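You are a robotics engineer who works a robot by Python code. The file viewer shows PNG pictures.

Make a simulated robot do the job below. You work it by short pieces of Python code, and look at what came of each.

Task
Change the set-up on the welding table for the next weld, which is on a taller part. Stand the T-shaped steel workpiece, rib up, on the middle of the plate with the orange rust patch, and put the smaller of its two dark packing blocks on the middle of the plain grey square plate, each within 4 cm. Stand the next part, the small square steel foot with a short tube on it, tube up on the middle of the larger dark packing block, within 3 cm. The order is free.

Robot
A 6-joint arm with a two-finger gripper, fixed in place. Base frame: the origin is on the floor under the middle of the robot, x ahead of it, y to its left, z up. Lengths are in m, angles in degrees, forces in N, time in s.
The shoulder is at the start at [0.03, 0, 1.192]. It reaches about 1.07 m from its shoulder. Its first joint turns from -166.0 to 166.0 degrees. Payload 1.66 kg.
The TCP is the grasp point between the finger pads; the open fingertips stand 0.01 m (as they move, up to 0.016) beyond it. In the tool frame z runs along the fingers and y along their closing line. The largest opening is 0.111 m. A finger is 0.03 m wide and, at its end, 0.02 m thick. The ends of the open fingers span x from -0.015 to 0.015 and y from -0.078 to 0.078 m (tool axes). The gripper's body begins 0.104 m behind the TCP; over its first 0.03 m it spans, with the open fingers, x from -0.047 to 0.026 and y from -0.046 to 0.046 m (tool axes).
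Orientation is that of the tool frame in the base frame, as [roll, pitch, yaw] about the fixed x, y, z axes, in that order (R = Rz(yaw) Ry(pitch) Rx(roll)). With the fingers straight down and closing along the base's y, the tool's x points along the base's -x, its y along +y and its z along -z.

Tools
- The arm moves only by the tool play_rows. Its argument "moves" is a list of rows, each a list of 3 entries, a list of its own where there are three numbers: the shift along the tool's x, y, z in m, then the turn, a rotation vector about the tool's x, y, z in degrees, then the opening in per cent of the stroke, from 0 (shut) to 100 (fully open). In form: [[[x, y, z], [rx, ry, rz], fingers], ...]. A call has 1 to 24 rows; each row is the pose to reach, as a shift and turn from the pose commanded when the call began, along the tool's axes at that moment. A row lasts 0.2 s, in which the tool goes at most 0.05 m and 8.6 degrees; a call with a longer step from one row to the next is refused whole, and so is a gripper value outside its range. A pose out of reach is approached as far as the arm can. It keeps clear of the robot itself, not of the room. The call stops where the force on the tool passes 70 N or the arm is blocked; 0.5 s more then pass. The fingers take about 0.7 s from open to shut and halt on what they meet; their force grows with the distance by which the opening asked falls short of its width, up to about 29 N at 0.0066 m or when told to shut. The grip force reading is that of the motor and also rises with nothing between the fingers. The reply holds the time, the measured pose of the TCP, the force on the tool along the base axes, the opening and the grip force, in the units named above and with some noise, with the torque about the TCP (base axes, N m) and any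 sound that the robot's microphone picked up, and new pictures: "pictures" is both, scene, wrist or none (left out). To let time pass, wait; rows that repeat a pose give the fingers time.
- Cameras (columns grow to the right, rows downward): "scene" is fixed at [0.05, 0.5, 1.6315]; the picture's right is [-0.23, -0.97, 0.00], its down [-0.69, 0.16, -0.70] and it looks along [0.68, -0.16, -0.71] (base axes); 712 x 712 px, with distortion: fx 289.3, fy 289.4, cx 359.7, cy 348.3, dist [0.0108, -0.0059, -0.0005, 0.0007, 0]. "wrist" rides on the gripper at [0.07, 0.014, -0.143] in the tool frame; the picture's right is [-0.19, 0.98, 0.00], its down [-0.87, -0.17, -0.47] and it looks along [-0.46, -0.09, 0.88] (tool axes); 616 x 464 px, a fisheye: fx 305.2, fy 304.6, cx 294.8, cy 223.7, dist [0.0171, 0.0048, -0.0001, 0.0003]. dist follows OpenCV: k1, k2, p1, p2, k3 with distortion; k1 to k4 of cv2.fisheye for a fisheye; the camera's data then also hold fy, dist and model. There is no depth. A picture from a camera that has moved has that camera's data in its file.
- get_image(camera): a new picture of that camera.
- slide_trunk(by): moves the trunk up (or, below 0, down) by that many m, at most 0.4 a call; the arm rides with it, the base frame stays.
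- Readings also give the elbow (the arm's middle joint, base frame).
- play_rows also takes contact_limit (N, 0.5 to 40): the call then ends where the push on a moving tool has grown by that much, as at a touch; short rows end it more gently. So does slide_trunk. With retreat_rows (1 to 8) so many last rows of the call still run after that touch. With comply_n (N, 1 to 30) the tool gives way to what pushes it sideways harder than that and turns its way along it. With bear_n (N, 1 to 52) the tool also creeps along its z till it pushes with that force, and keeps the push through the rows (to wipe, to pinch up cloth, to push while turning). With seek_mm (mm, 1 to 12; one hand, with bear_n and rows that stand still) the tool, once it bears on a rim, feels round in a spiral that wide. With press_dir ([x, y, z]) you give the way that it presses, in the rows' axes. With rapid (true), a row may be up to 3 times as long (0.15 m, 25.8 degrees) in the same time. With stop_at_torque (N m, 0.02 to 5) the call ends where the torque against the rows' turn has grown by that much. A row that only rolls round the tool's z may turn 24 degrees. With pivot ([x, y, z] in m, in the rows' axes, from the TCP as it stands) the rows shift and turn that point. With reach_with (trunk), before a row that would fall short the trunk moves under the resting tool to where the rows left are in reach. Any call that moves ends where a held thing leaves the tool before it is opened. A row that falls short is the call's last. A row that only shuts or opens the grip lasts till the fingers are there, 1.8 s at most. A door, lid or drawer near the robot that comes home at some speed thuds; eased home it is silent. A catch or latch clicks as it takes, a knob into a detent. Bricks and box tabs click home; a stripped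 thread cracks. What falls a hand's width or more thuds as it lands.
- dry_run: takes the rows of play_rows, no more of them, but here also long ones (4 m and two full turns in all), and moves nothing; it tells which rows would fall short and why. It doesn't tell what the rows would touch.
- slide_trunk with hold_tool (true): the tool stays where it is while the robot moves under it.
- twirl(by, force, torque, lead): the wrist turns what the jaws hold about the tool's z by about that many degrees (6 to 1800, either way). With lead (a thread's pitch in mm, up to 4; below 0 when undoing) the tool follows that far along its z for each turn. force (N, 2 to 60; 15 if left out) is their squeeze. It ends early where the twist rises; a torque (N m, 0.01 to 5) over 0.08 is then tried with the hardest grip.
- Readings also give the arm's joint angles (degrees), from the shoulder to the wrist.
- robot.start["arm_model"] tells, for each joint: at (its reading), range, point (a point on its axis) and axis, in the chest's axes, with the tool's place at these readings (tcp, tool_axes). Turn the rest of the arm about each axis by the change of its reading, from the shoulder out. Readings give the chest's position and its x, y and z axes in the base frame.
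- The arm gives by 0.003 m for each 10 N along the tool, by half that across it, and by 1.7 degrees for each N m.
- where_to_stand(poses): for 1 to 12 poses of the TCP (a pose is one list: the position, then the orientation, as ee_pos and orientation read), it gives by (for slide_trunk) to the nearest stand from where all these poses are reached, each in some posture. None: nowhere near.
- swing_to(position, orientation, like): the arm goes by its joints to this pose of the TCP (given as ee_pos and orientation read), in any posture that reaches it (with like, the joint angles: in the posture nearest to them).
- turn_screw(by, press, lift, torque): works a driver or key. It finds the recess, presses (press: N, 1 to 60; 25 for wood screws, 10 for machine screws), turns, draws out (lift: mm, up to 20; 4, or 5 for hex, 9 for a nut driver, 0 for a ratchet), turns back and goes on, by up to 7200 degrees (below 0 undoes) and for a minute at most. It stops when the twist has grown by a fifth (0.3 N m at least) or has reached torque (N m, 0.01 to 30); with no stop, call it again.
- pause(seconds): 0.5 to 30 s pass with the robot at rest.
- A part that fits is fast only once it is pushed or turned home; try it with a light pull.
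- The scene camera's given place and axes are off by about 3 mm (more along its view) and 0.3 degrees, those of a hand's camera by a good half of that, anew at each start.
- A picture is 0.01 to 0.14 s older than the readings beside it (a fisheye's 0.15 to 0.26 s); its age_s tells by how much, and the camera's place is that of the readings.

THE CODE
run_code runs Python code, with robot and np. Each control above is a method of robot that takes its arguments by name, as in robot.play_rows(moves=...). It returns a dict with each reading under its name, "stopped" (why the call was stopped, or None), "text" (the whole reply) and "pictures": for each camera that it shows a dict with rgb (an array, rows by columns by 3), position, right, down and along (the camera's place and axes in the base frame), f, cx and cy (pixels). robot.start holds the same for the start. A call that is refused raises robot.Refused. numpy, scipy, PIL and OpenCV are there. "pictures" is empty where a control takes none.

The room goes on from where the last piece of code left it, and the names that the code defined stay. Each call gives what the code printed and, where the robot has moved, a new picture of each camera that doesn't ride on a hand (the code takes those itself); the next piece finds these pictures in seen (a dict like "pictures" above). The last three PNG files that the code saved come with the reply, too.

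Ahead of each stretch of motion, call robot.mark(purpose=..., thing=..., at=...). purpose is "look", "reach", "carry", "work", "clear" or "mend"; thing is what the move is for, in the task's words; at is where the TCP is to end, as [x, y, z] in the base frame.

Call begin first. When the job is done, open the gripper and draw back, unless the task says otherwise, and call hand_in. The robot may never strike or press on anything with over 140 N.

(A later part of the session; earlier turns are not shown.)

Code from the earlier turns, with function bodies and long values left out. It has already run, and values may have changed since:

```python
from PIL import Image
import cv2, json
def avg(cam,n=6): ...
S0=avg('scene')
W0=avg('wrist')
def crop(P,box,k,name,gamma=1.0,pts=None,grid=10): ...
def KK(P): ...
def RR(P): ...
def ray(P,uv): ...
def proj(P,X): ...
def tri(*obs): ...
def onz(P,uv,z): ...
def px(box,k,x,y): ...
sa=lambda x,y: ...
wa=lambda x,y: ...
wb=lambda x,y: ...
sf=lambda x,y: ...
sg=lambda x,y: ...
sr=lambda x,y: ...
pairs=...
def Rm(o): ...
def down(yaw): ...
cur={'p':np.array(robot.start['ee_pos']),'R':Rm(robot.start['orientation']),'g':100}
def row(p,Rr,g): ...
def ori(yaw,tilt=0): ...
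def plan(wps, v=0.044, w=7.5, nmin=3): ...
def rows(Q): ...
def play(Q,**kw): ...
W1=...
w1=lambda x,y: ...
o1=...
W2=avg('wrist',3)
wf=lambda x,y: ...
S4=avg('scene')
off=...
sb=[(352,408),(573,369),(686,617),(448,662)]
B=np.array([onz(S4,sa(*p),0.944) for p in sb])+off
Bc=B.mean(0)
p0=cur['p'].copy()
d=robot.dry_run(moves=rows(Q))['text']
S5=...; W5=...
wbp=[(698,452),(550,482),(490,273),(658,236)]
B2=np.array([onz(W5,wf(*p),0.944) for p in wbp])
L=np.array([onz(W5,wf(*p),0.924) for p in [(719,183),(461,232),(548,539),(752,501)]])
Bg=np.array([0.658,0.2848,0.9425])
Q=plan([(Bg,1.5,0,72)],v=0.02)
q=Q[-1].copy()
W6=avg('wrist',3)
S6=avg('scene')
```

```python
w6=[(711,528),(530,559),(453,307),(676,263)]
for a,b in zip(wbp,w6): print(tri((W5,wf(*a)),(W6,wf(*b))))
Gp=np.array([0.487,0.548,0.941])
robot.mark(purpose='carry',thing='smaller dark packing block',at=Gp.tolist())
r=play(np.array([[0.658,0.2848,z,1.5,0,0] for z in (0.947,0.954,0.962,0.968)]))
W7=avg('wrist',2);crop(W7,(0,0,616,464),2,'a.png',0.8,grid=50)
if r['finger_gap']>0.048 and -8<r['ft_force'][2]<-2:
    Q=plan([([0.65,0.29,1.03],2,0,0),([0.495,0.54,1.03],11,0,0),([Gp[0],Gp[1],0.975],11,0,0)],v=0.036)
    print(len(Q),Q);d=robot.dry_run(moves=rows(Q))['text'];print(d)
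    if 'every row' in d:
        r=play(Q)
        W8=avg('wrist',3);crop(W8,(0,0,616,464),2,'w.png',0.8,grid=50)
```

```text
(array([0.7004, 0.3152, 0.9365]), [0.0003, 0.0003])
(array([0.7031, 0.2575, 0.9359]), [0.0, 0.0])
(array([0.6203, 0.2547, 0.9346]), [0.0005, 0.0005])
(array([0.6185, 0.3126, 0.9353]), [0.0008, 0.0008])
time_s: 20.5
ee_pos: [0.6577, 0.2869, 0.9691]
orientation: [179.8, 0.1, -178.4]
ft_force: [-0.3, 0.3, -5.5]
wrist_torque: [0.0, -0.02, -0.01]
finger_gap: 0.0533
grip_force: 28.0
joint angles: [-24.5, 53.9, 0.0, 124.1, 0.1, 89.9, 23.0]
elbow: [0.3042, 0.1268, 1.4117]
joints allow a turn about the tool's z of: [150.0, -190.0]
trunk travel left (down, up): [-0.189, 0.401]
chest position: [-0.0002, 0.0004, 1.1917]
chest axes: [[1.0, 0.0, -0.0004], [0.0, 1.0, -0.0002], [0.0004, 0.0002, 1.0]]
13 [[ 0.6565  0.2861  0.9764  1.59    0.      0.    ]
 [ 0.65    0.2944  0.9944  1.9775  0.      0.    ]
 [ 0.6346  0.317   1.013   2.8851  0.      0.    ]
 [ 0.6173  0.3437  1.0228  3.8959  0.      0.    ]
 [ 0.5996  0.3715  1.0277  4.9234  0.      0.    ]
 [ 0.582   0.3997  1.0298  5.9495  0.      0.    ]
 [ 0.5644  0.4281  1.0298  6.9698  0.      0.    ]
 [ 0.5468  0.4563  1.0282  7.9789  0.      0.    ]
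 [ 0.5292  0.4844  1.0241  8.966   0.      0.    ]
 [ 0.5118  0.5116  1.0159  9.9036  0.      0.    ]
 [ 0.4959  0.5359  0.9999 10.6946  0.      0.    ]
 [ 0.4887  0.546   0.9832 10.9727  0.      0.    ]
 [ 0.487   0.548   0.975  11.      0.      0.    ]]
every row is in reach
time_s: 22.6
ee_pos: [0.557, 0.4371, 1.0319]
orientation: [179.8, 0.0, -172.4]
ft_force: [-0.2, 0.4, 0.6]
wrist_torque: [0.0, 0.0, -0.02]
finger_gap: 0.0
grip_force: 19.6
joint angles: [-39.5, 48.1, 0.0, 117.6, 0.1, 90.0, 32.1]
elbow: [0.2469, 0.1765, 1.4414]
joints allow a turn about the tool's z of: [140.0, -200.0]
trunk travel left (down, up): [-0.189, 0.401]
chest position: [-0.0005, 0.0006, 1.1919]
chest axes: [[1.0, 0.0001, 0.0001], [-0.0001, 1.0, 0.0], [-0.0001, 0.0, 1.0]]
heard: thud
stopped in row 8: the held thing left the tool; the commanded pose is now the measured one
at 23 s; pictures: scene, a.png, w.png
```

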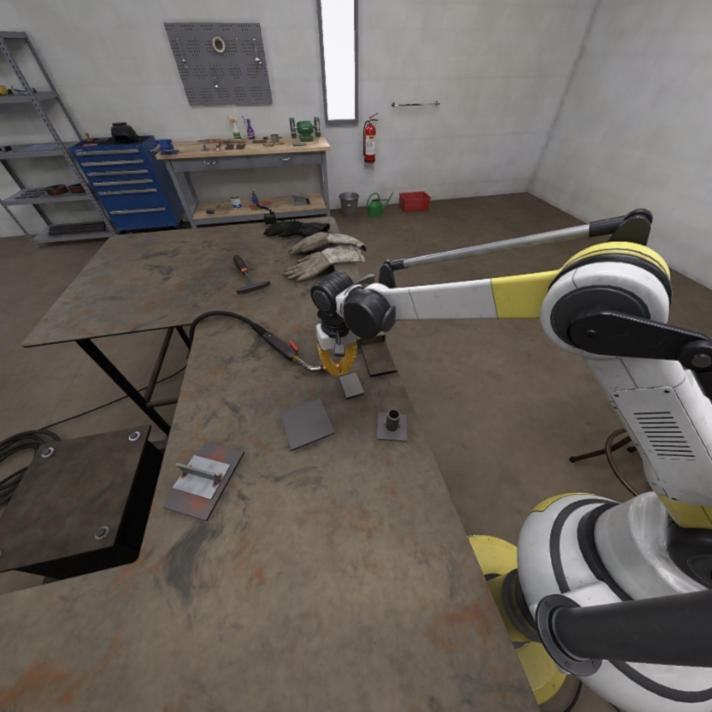

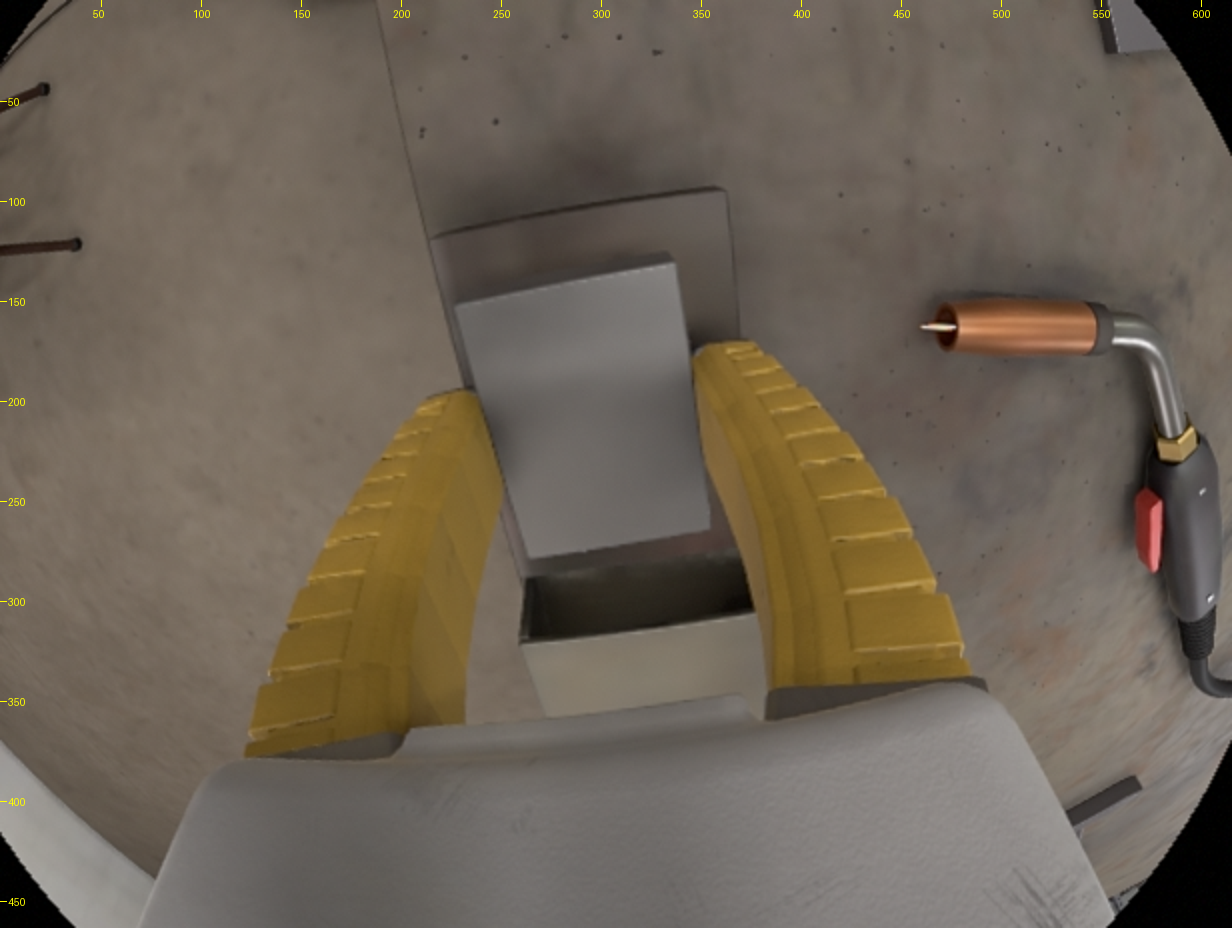

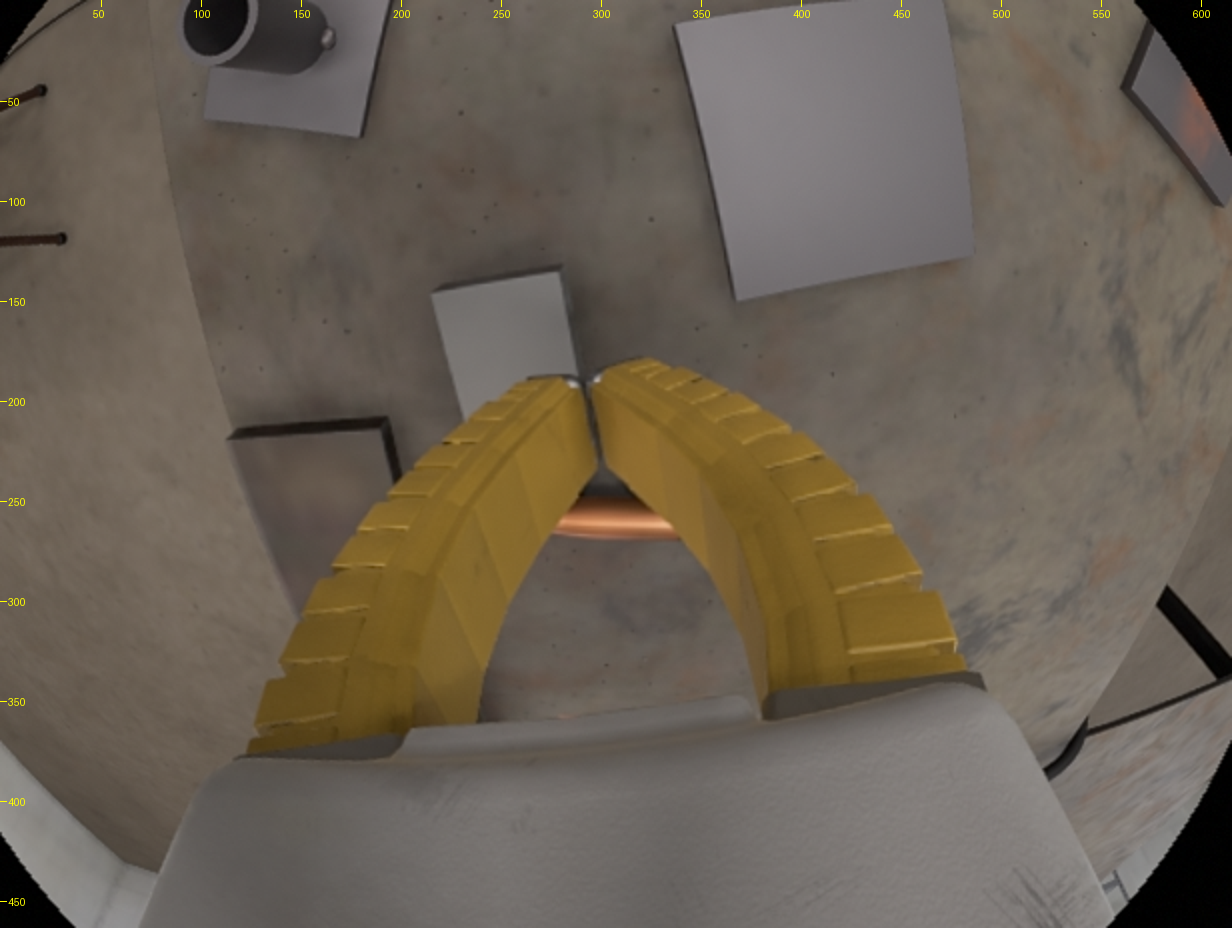

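```python
cur.update(p=np.array(r['ee_pos']),R=Rm(r['orientation']),yaw=7.6,tilt=0,g=0)
S8=avg('scene');crop(S8,(300,340,400,415),11,'a.png',0.7)
print('tip L',tri((S6,sa(350,618)),(W6,wf(725,343))))
print('tip R',tri((S6,sa(685,560)),(W6,wf(445,392))))
for z in (0.936,0.94,0.944):
    X=np.array([onz(W6,wf(*p),z) for p in w6]);print(z,[round(np.linalg.norm(X[i]-X[i-1]),4) for i in range(4)])
    X=np.array([onz(W5,wf(*p),z) for p in wbp]);print(z,[round(np.linalg.norm(X[i]-X[i-1]),4) for i in range(4)])
crop(W7,(195,115,405,300),5,'b.png',0.8)
crop(W8,(195,115,405,300),5,'w.png',0.8)
```

```text
tip L (array([0.6455, 0.3269, 0.9297]), [0.0027, 0.0027])
tip R (array([0.6425, 0.2482, 0.936 ]), [0.0016, 0.0016])
0.936 [np.float64(0.0828), np.float64(0.0581), np.float64(0.0836), np.float64(0.0584)]
0.936 [np.float64(0.0819), np.float64(0.0575), np.float64(0.0827), np.float64(0.0566)]
0.94 [np.float64(0.0807), np.float64(0.0565), np.float64(0.0814), np.float64(0.0569)]
0.94 [np.float64(0.0803), np.float64(0.0563), np.float64(0.081), np.float64(0.0555)]
0.944 [np.float64(0.0785), np.float64(0.055), np.float64(0.0792), np.float64(0.0554)]
0.944 [np.float64(0.0786), np.float64(0.0552), np.float64(0.0794), np.float64(0.0543)]
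at 23 s; pictures: a.png, b.png, w.png
```

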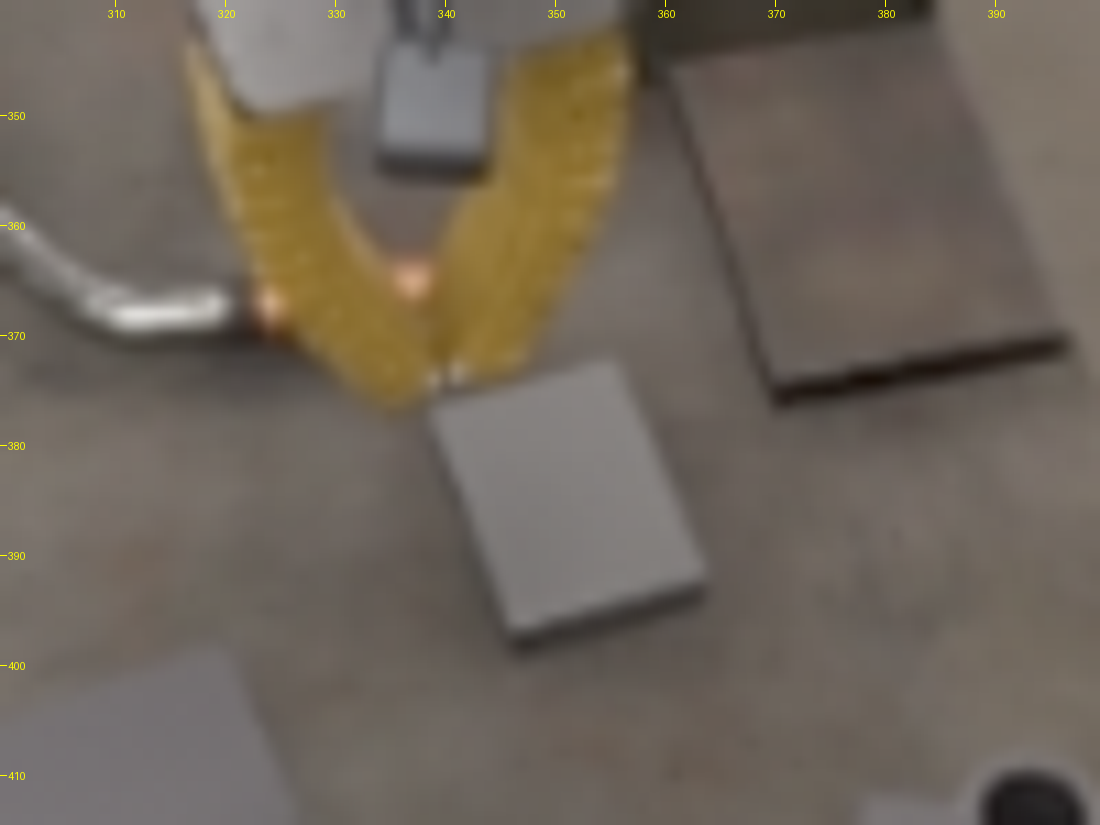

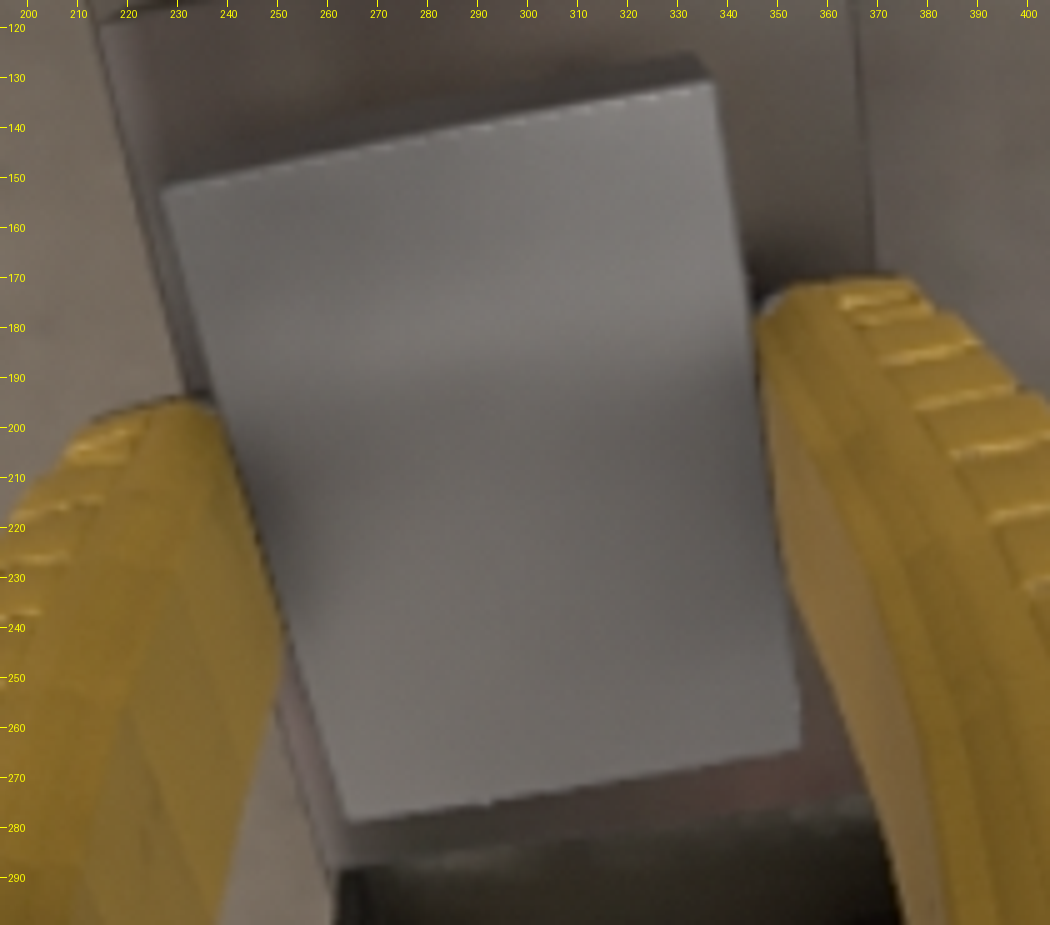

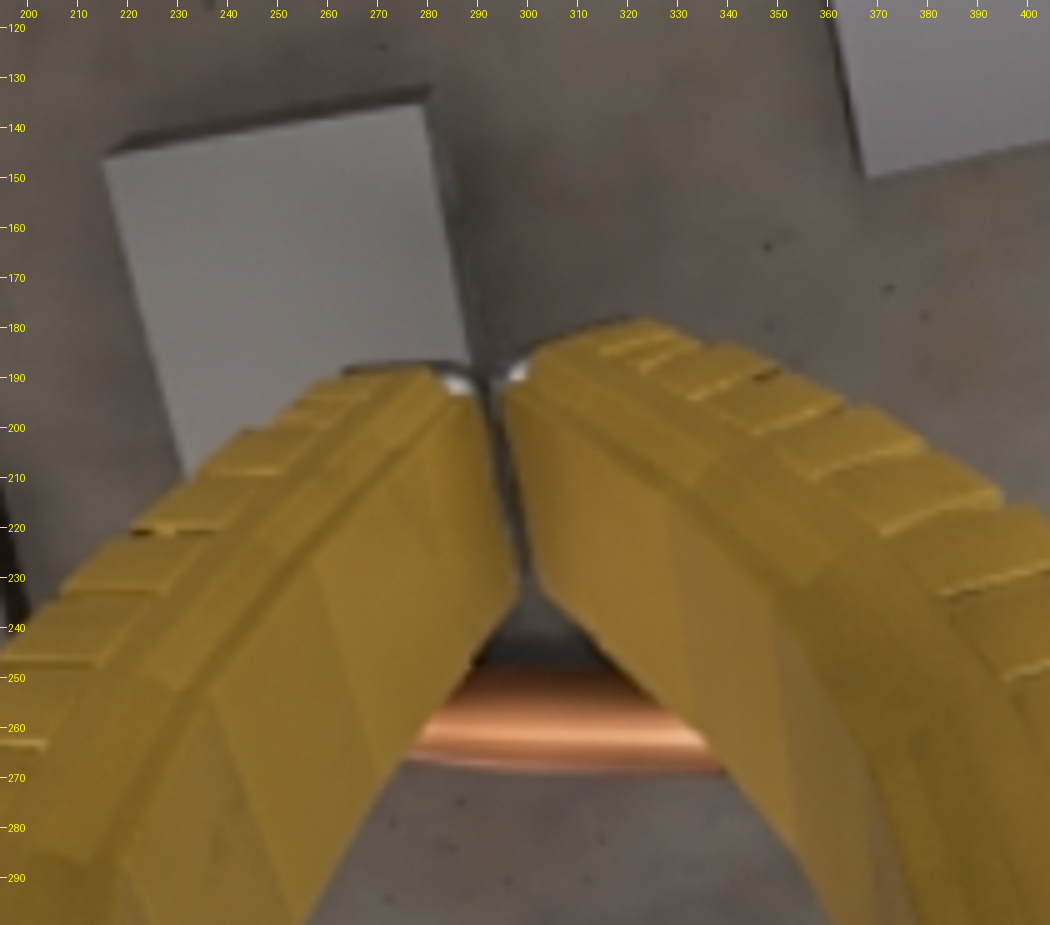

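```python
s8=lambda x,y:px((300,340),11,x,y); w8=lambda x,y:px((195,115),5,x,y)
print(tri((S8,s8(510,630)),(W8,w8(425,103))),tri((S8,s8(710,577)),(W8,w8(102,159))))
Bs=np.array([onz(S8,s8(*p),0.928) for p in [(428,405),(617,356),(710,577),(510,630)]])+off;print(Bs,Bs.mean(0))
a,b,c,d=[onz(W8,w8(*p),0.928) for p in [(425,103),(102,159),(186,478),(471,362)]]
u=(c-b)/np.linalg.norm(c-b)+(d-a)/np.linalg.norm(d-a);u/=np.linalg.norm(u)
Bc=(a+b)/2+0.04*u;yb=np.degrees(np.arctan2(u[1],u[0]));print(a,b,np.linalg.norm(a-b),Bc,yb,np.degrees(np.arctan2(*(a-b)[[1,0]]))-90)
g=np.array([onz(W8,wf(*p),0.918) for p in [(676,24),(738,301),(976,253)]]);print('grey',g,(g[0]+g[2])/2)
print('foot',[onz(W8,wf(*p),0.917) for p in [(203,118),(359,137)]])
print('tube',tri((W8,wf(218,22)),(W0,pairs['tube top'][1]),(S0,pairs['tube top'][0])))
robot.mark(purpose='mend',thing='smaller dark packing block',at=[float(Bc[0]),float(Bc[1]),0.93])
Q=plan([([Bc[0],Bc[1],1.005],yb,0,74),([Bc[0],Bc[1],0.962],yb,0,74)],v=0.022);Q[:,5]=74
r=play(Q)
W9=avg('wrist',3);crop(W9,(0,0,616,464),2,'w.png',0.8,grid=50);print(W9['position'])
```

```text
(array([0.5368, 0.4268, 0.932 ]), [0.0015, 0.0015]) (array([0.541 , 0.3724, 0.9331]), [0.0005, 0.0005])
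[[0.616  0.4328 0.928 ]
 [0.6214 0.3768 0.928 ]
 [0.5401 0.3691 0.928 ]
 [0.5354 0.4251 0.928 ]] [0.5782 0.401  0.928 ]
[0.5375 0.4251 0.928 ] [0.5422 0.3704 0.928 ] 0.054881971572051595 [0.5797 0.4017 0.928 ] 5.619295046268926 4.975937909372973
grey [[0.4378 0.4772 0.918 ]
 [0.5561 0.5007 0.918 ]
 [0.5316 0.62   0.918 ]] [0.4847 0.5486 0.918 ]
foot [array([0.447 , 0.2691, 0.917 ]), array([0.4723, 0.3447, 0.917 ])]
tube (array([0.4239, 0.3213, 0.9781]), [0.0013, 0.0026, 0.0025])
time_s: 24.4
ee_pos: [0.5819, 0.4005, 0.9624]
orientation: [-180.0, -0.2, -174.3]
ft_force: [-0.2, -0.4, -0.7]
wrist_torque: [0.02, 0.0, -0.01]
finger_gap: 0.0822
grip_force: 0.8
joint angles: [-36.0, 53.8, 0.0, 125.8, 0.0, 90.2, 30.4]
elbow: [0.2728, 0.1771, 1.4114]
joints allow a turn about the tool's z of: [140.0, -200.0]
trunk travel left (down, up): [-0.189, 0.401]
chest position: [-0.0004, 0.0004, 1.1919]
chest axes: [[1.0, 0.0, 0.0001], [0.0, 1.0, 0.0001], [-0.0001, -0.0001, 1.0]]
[0.5118 0.4076 1.1038]
at 24 s; pictures: scene, w.png
```

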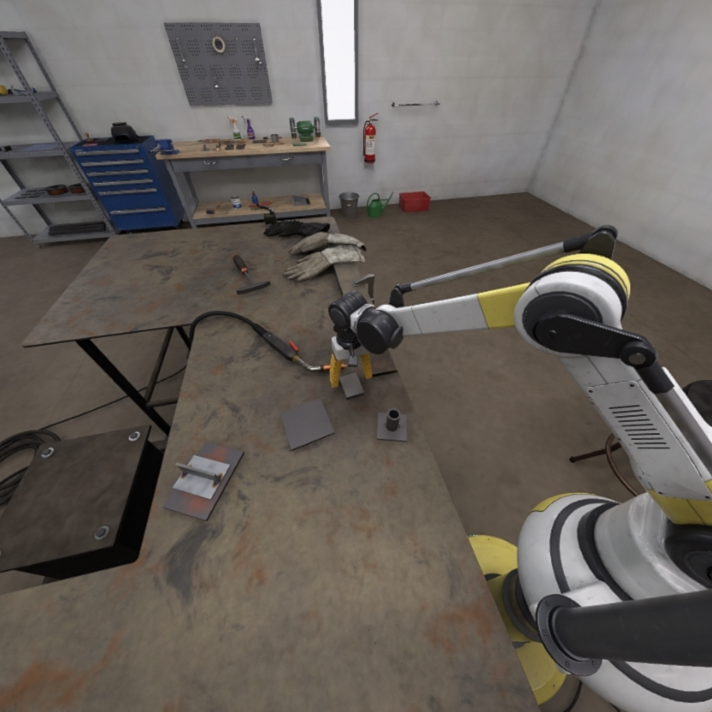

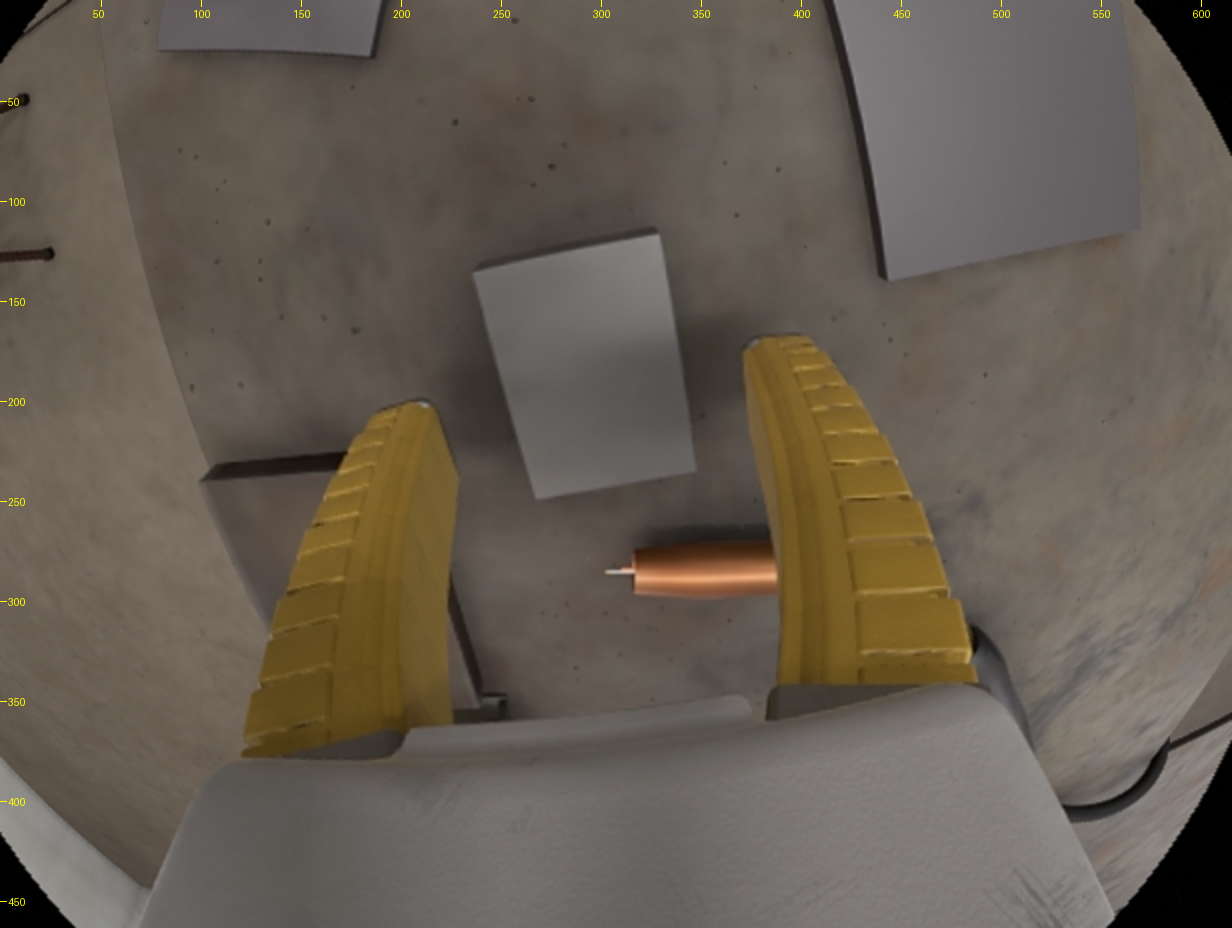

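```python
X=np.array([onz(W9,wf(*p),0.928) for p in [(697,471),(536,500),(473,272),(660,233)]]);print(X,X.mean(0),[round(np.linalg.norm(X[i]-X[i-1]),4) for i in range(4)])
u=X[0]-X[3]+X[1]-X[2];yb2=np.degrees(np.arctan2(u[1],u[0]));print(yb2)
tcp=W9['position']-cur['R'].apply([0.07,0.014,-0.143]);print(tcp,cur['p'])
dxy=(X.mean(0)-tcp)[:2];print(dxy)
t=cur['p'][:2]+dxy
robot.mark(purpose='mend',thing='smaller dark packing block',at=[float(t[0]),float(t[1]),0.927])
Q=np.array([[*(cur['p'][:2]+dxy*min(1,(i+1)/3)),z,yb,0,66] for i,z in enumerate([0.957,0.952,0.947,0.942,0.937,0.933,0.930,0.928,0.926,0.924,0.922,0.920])])
r=play(Q,contact_limit=4)
W10=avg('wrist',3);crop(W10,(0,0,616,464),2,'w.png',0.8,grid=50);print(W10['position'])
S10=avg('scene');crop(S10,(300,340,400,415),11,'a.png',0.7)
```

```text
[[0.6167 0.4335 0.928 ]
 [0.623  0.3782 0.928 ]
 [0.5433 0.37   0.928 ]
 [0.5373 0.425  0.928 ]] [0.5801 0.4017 0.928 ] [np.float64(0.0799), np.float64(0.0557), np.float64(0.0802), np.float64(0.0553)]
5.996598740445616
[0.5828 0.4005 0.9608] [0.5797 0.4017 0.962 ]
[-0.0028  0.0012]
time_s: 26.6
ee_pos: [0.5784, 0.4019, 0.9307]
orientation: [-180.0, -0.1, -174.3]
ft_force: [0.0, -1.0, 0.7]
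wrist_torque: [0.0, 0.03, -0.01]
finger_gap: 0.0736
grip_force: 1.1
joint angles: [-36.3, 56.5, 0.0, 129.1, 0.1, 90.1, 30.7]
elbow: [0.281, 0.1829, 1.3962]
joints allow a turn about the tool's z of: [140.0, -200.0]
trunk travel left (down, up): [-0.189, 0.401]
chest position: [-0.0003, 0.0005, 1.1919]
chest axes: [[1.0, 0.0, 0.0], [0.0, 1.0, 0.0], [0.0, 0.0, 1.0]]
stopped in row 9: the force on the tool changed by as much as was asked; the commanded pose now lies on the row's line, as far along as the tool got
[0.5082 0.4084 1.0728]
at 27 s; pictures: scene, w.png, a.png
```

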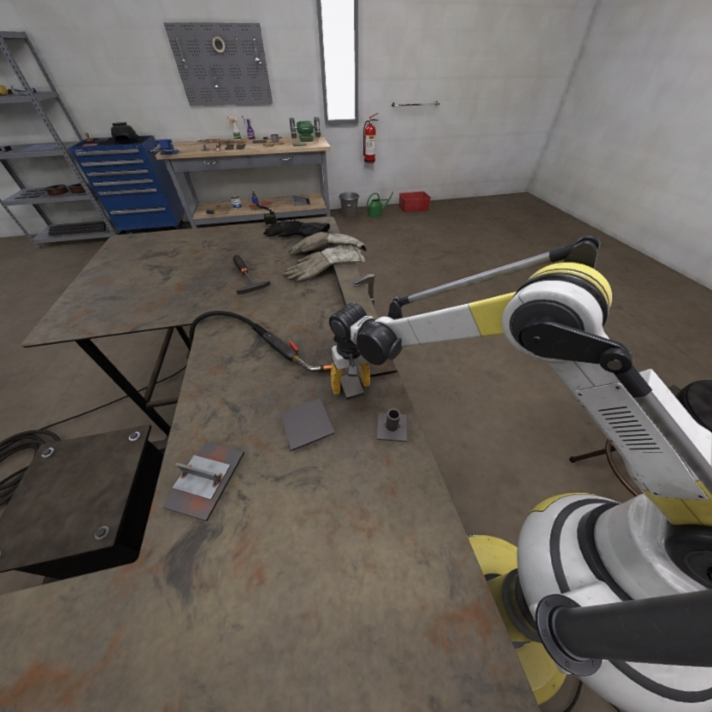

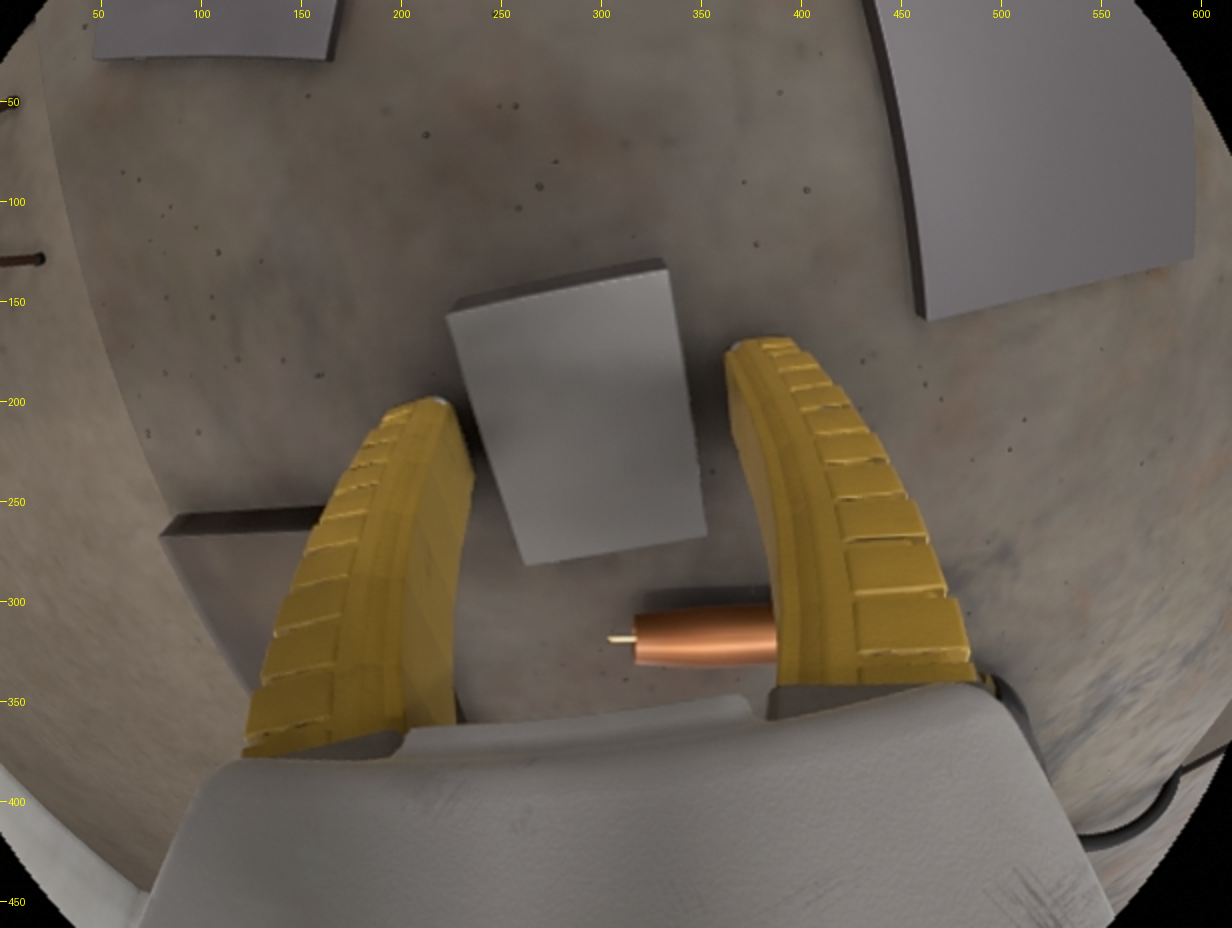

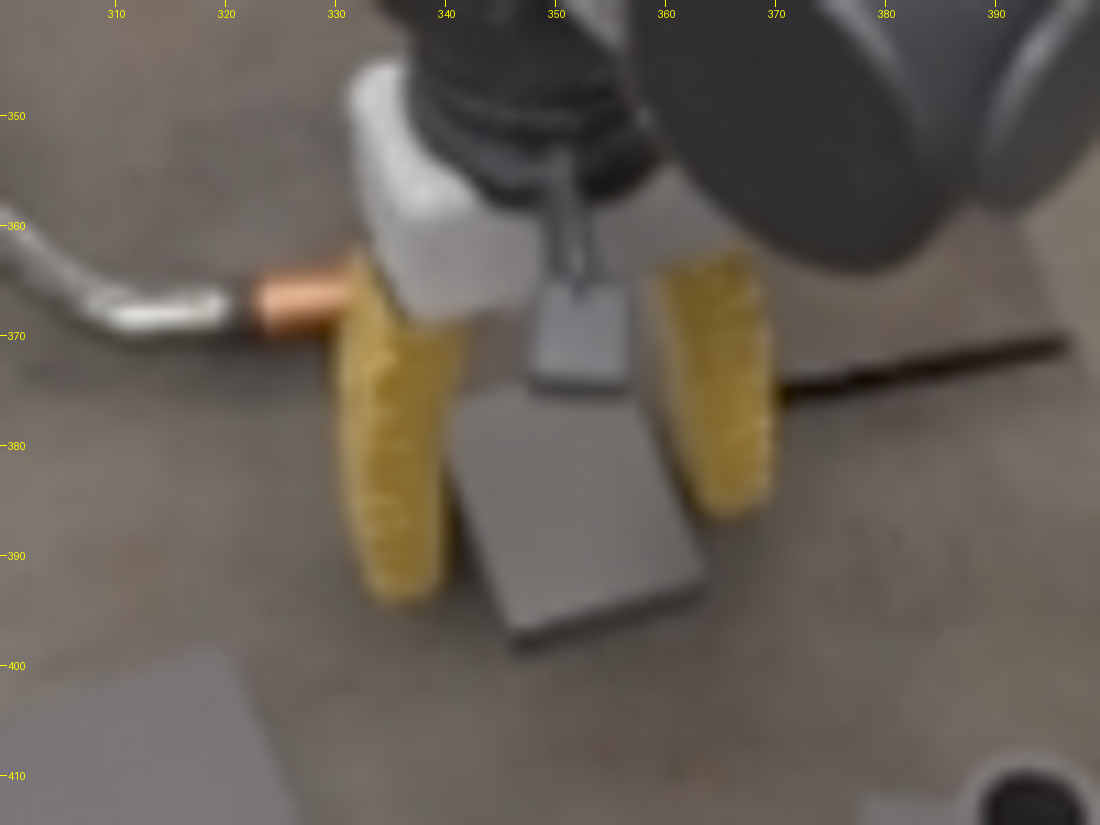

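```python
sp={'s1':[(W10,(756,244)),(W9,(736,215)),(W8,(651,219))],'s2':[(W10,(426,134)),(W9,(455,122)),(W8,(461,113))],'s3':[(W10,(319,376)),(W9,(355,330)),(W8,(347,330)),(W5,(655,63)),(W6,(673,40))],'s4':[(W10,(148,434)),(W9,(191,387)),(W5,(450,138)),(W6,(411,129)),(W1,(430,95)),(W2,(375,72))],
'grey fr':[(W10,(929,321)),(W9,(889,281)),(W8,(738,301)),(W5,(1077,46))],
'blk a':[(W10,(667,269)),(W9,(660,233)),(W8,(560,271))],'blk b':[(W10,(446,315)),(W9,(473,272)),(W8,(431,294))],
'big nr':[(W10,(160,536)),(W9,(199,481)),(W8,(227,439)),(W5,(461,232)),(W2,(408,210))]}
for n,o in sp.items(): print(n,tri(*[(P,wf(*p)) for P,p in o]))
crop(W10,(170,150,430,300),5,'a.png',0.7)
crop(W9,(170,150,430,300),5,'b.png',0.7)
crop(W1,(170,150,430,300),5,'w.png',0.7)
```

```text
s1 (array([0.5394, 0.4677, 0.8459]), [0.0077, 0.0042, 0.0117])
s2 (array([0.5108, 0.4459, 1.236 ]), [0.0085, 0.015, 0.0189])
s3 (array([0.5594, 0.3233, 0.9144]), [0.001, 0.0001, 0.0015, 0.0011, 0.0006])
s4 (array([0.5708, 0.2476, 0.9143]), [0.0011, 0.0003, 0.0014, 0.0012, 0.0013, 0.0009])
grey fr (array([0.5567, 0.5009, 0.9189]), [0.0007, 0.0006, 0.0009, 0.0002])
blk a (array([0.5381, 0.4248, 0.925 ]), [0.0008, 0.0006, 0.0002])
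blk b (array([0.5421, 0.3712, 0.9333]), [0.001, 0.0002, 0.0011])
big nr (array([0.6048, 0.2464, 0.9282]), [0.0007, 0.0005, 0.0021, 0.0011, 0.0014])
at 27 s; pictures: a.png, b.png, w.png
```

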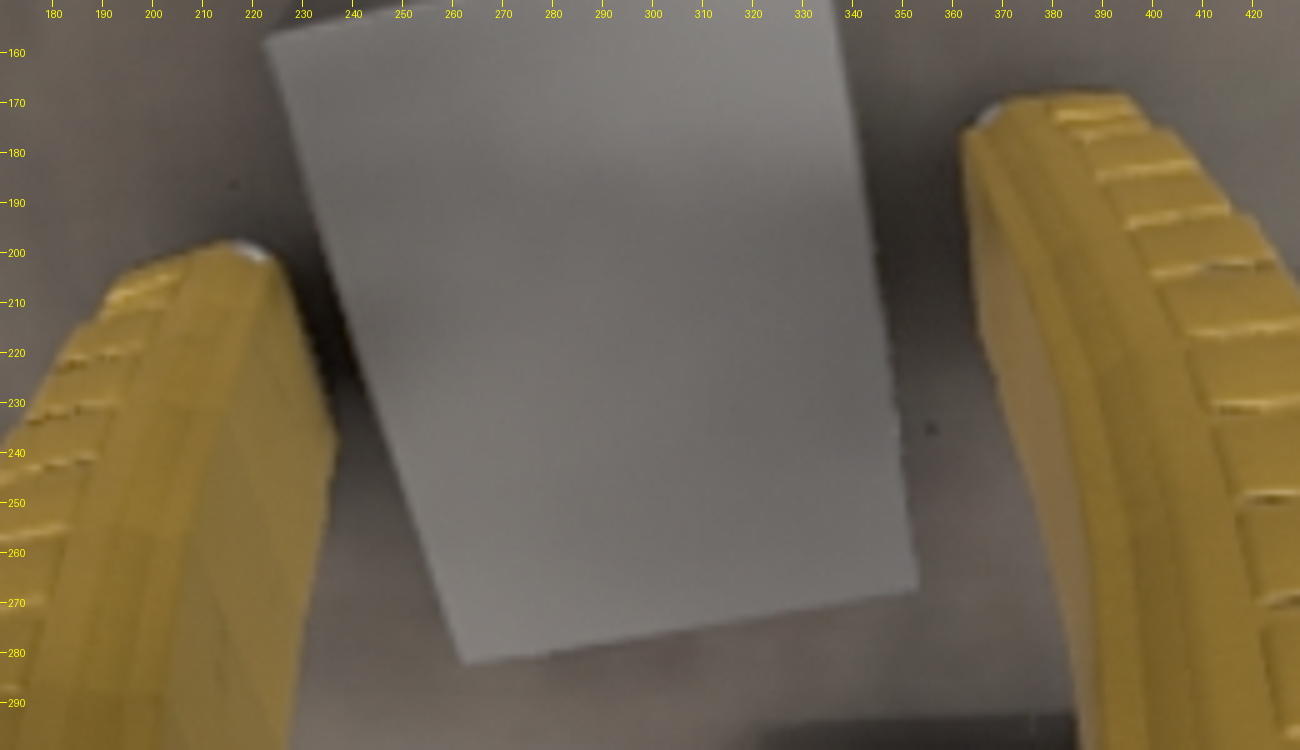

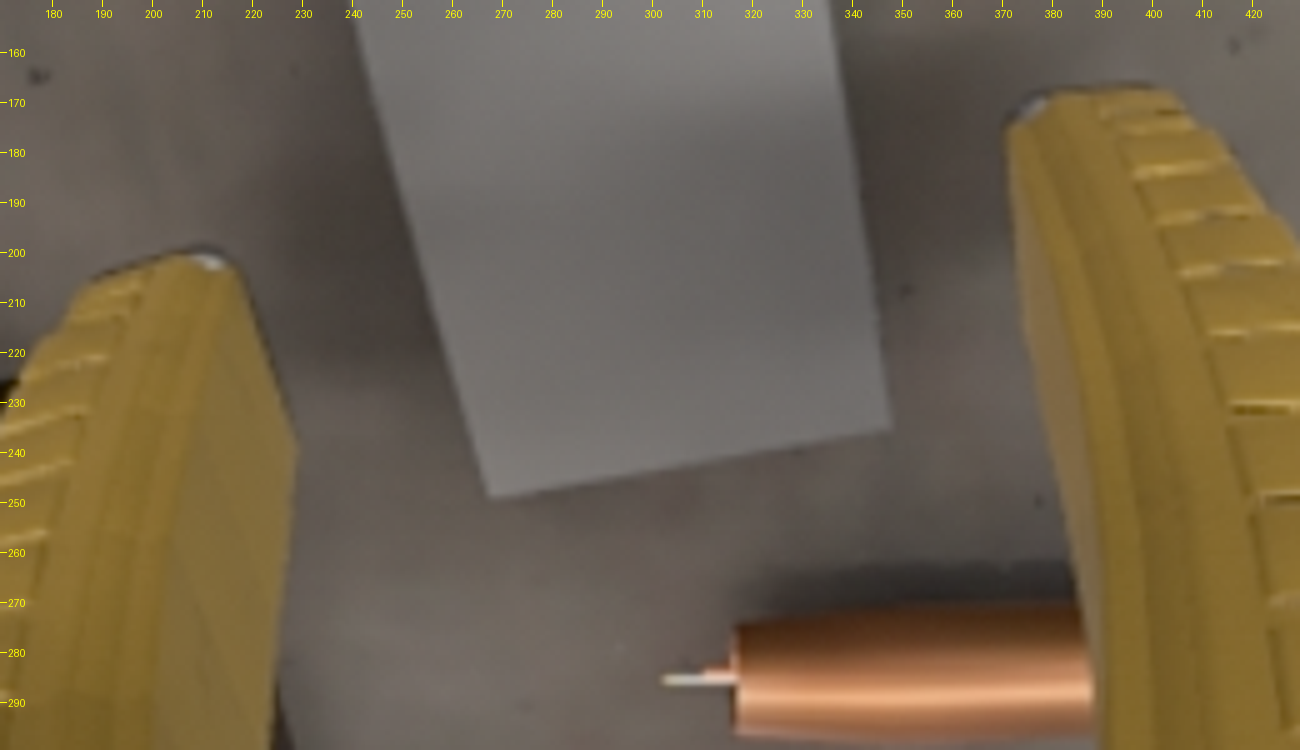

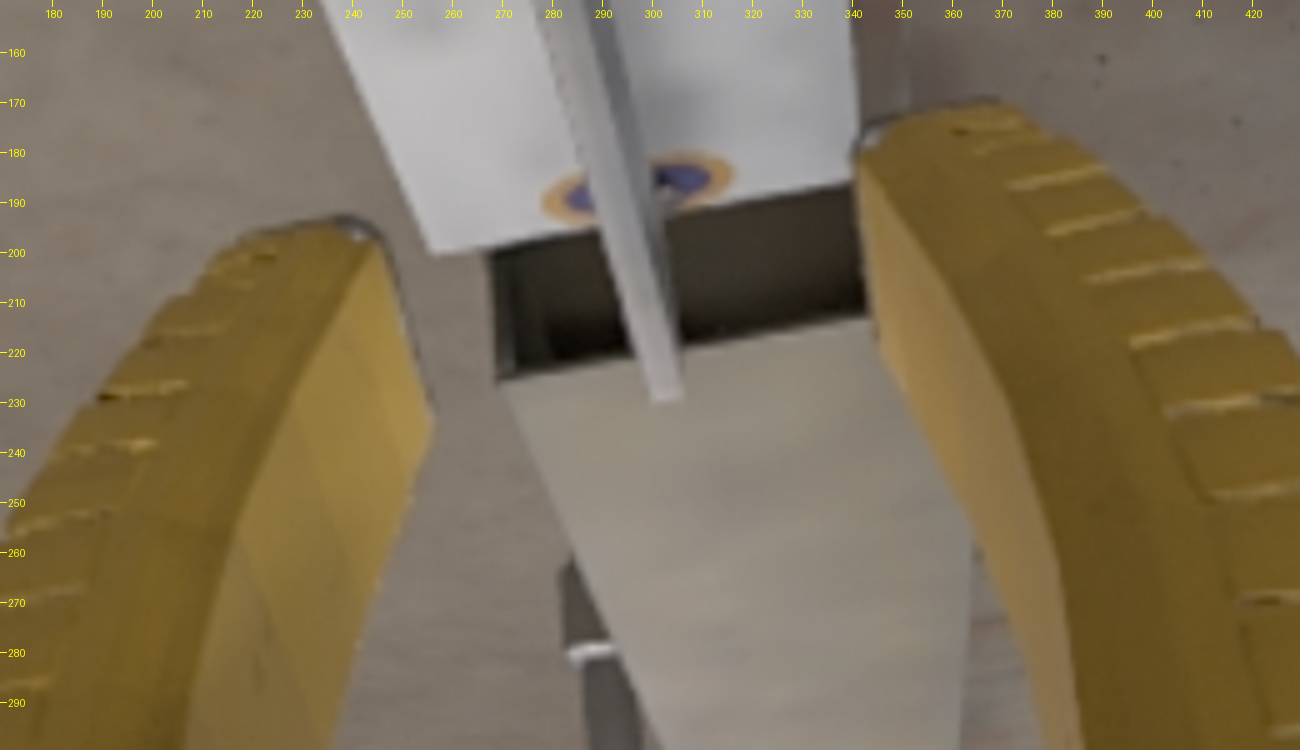

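```python
R0=Rm(robot.start['orientation']).inv()
WT=dict(W0);WT['position']=np.array([0.07,0.014,-0.143])
for k in ('right','down','along'): WT[k]=R0.apply(W0[k])
def edge(a,b):
    o,d1=ray(WT,a);_,d2=ray(WT,b);d1=d1/d1[2];d2=d2/d2[2];t=-2*o[0]/(d1[0]+d2[0]);return o+t*d1,o+t*d2
c=lambda x,y:px((170,150),5,x,y)
print('74 L',edge(c(275,262),c(338,440)),'R',edge(c(962,140),c(980,335)))
print('82 L',edge(c(235,272),c(299,445)),'R',edge(c(1008,132),c(1025,325)))
print('51 L',edge(c(380,245),c(434,425)),'R',edge(c(858,165),c(882,350)))
print('0 L',edge(w8(478,400),w8(520,590)),'R',edge(w8(503,400),w8(543,590)))
# finger side profiles on the plane x=0.014
ims=[]
ys=np.arange(-0.09,0.09,0.0003);zs=np.arange(-0.06,0.03,0.0003)
Y,Z=np.meshgrid(ys,zs);uv=proj(WT,np.c_[np.full(Y.size,0.0135),Y.ravel(),Z.ravel()]).reshape(*Y.shape,2).astype(np.float32)
for P in (W0,W9,W1,W8):
    ims.append(cv2.remap((255*(P['rgb']/255)**0.7).astype(np.uint8),uv[...,0],uv[...,1],cv2.INTER_CUBIC))
Image.fromarray(np.vstack([np.hstack(ims[:2]),np.hstack(ims[2:])])).save('a.png')
for z in (0.925,0.928):
    X=np.array([onz(W10,wf(*p),z) for p in [(708,535),(525,566),(446,315),(667,269)]]);print(z,X.mean(0),[round(np.linalg.norm(X[i]-X[i-1]),4) for i in range(4)])
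print('nozzle',[onz(W10,wf(*p),0.925) for p in [(608,638),(636,614),(770,603)]])
crop(S8,(335,365,400,405),18,'b.png',0.7)
print(proj(S8,[[0.54,0.427,0.928],[0.54,0.427,0.918]]))
```

```text
74 L (array([ 0.0116, -0.036 ,  0.007 ]), array([-0.0116, -0.0353,  0.007 ])) R (array([0.0117, 0.039 , 0.0063]), array([-0.0117,  0.0388,  0.0063]))
82 L (array([ 0.0114, -0.0408,  0.007 ]), array([-0.0114, -0.0401,  0.007 ])) R (array([0.0116, 0.0441, 0.0067]), array([-0.0116,  0.0441,  0.0067]))
51 L (array([ 0.0114, -0.0239,  0.0064]), array([-0.0114, -0.0237,  0.0064])) R (array([0.0111, 0.0276, 0.0056]), array([-0.0111,  0.0275,  0.0056]))
0 L (array([0.0114, 0.0006, 0.0006]), array([-0.0114,  0.0007,  0.0006])) R (array([ 0.0113,  0.0032, -0.0003]), array([-0.0113,  0.0032, -0.0003]))
0.925 [0.5821 0.4007 0.925 ] [np.float64(0.0811), np.float64(0.0571), np.float64(0.0814), np.float64(0.0564)]
0.928 [0.5806 0.4008 0.928 ] [np.float64(0.0795), np.float64(0.056), np.float64(0.0798), np.float64(0.0552)]
nozzle [array([0.66  , 0.4001, 0.925 ]), array([0.6495, 0.4102, 0.925 ]), array([0.6505, 0.4554, 0.925 ])]
[[346.1311 396.6269]
 [346.2445 398.5994]]
at 27 s; pictures: a.png, b.png
```

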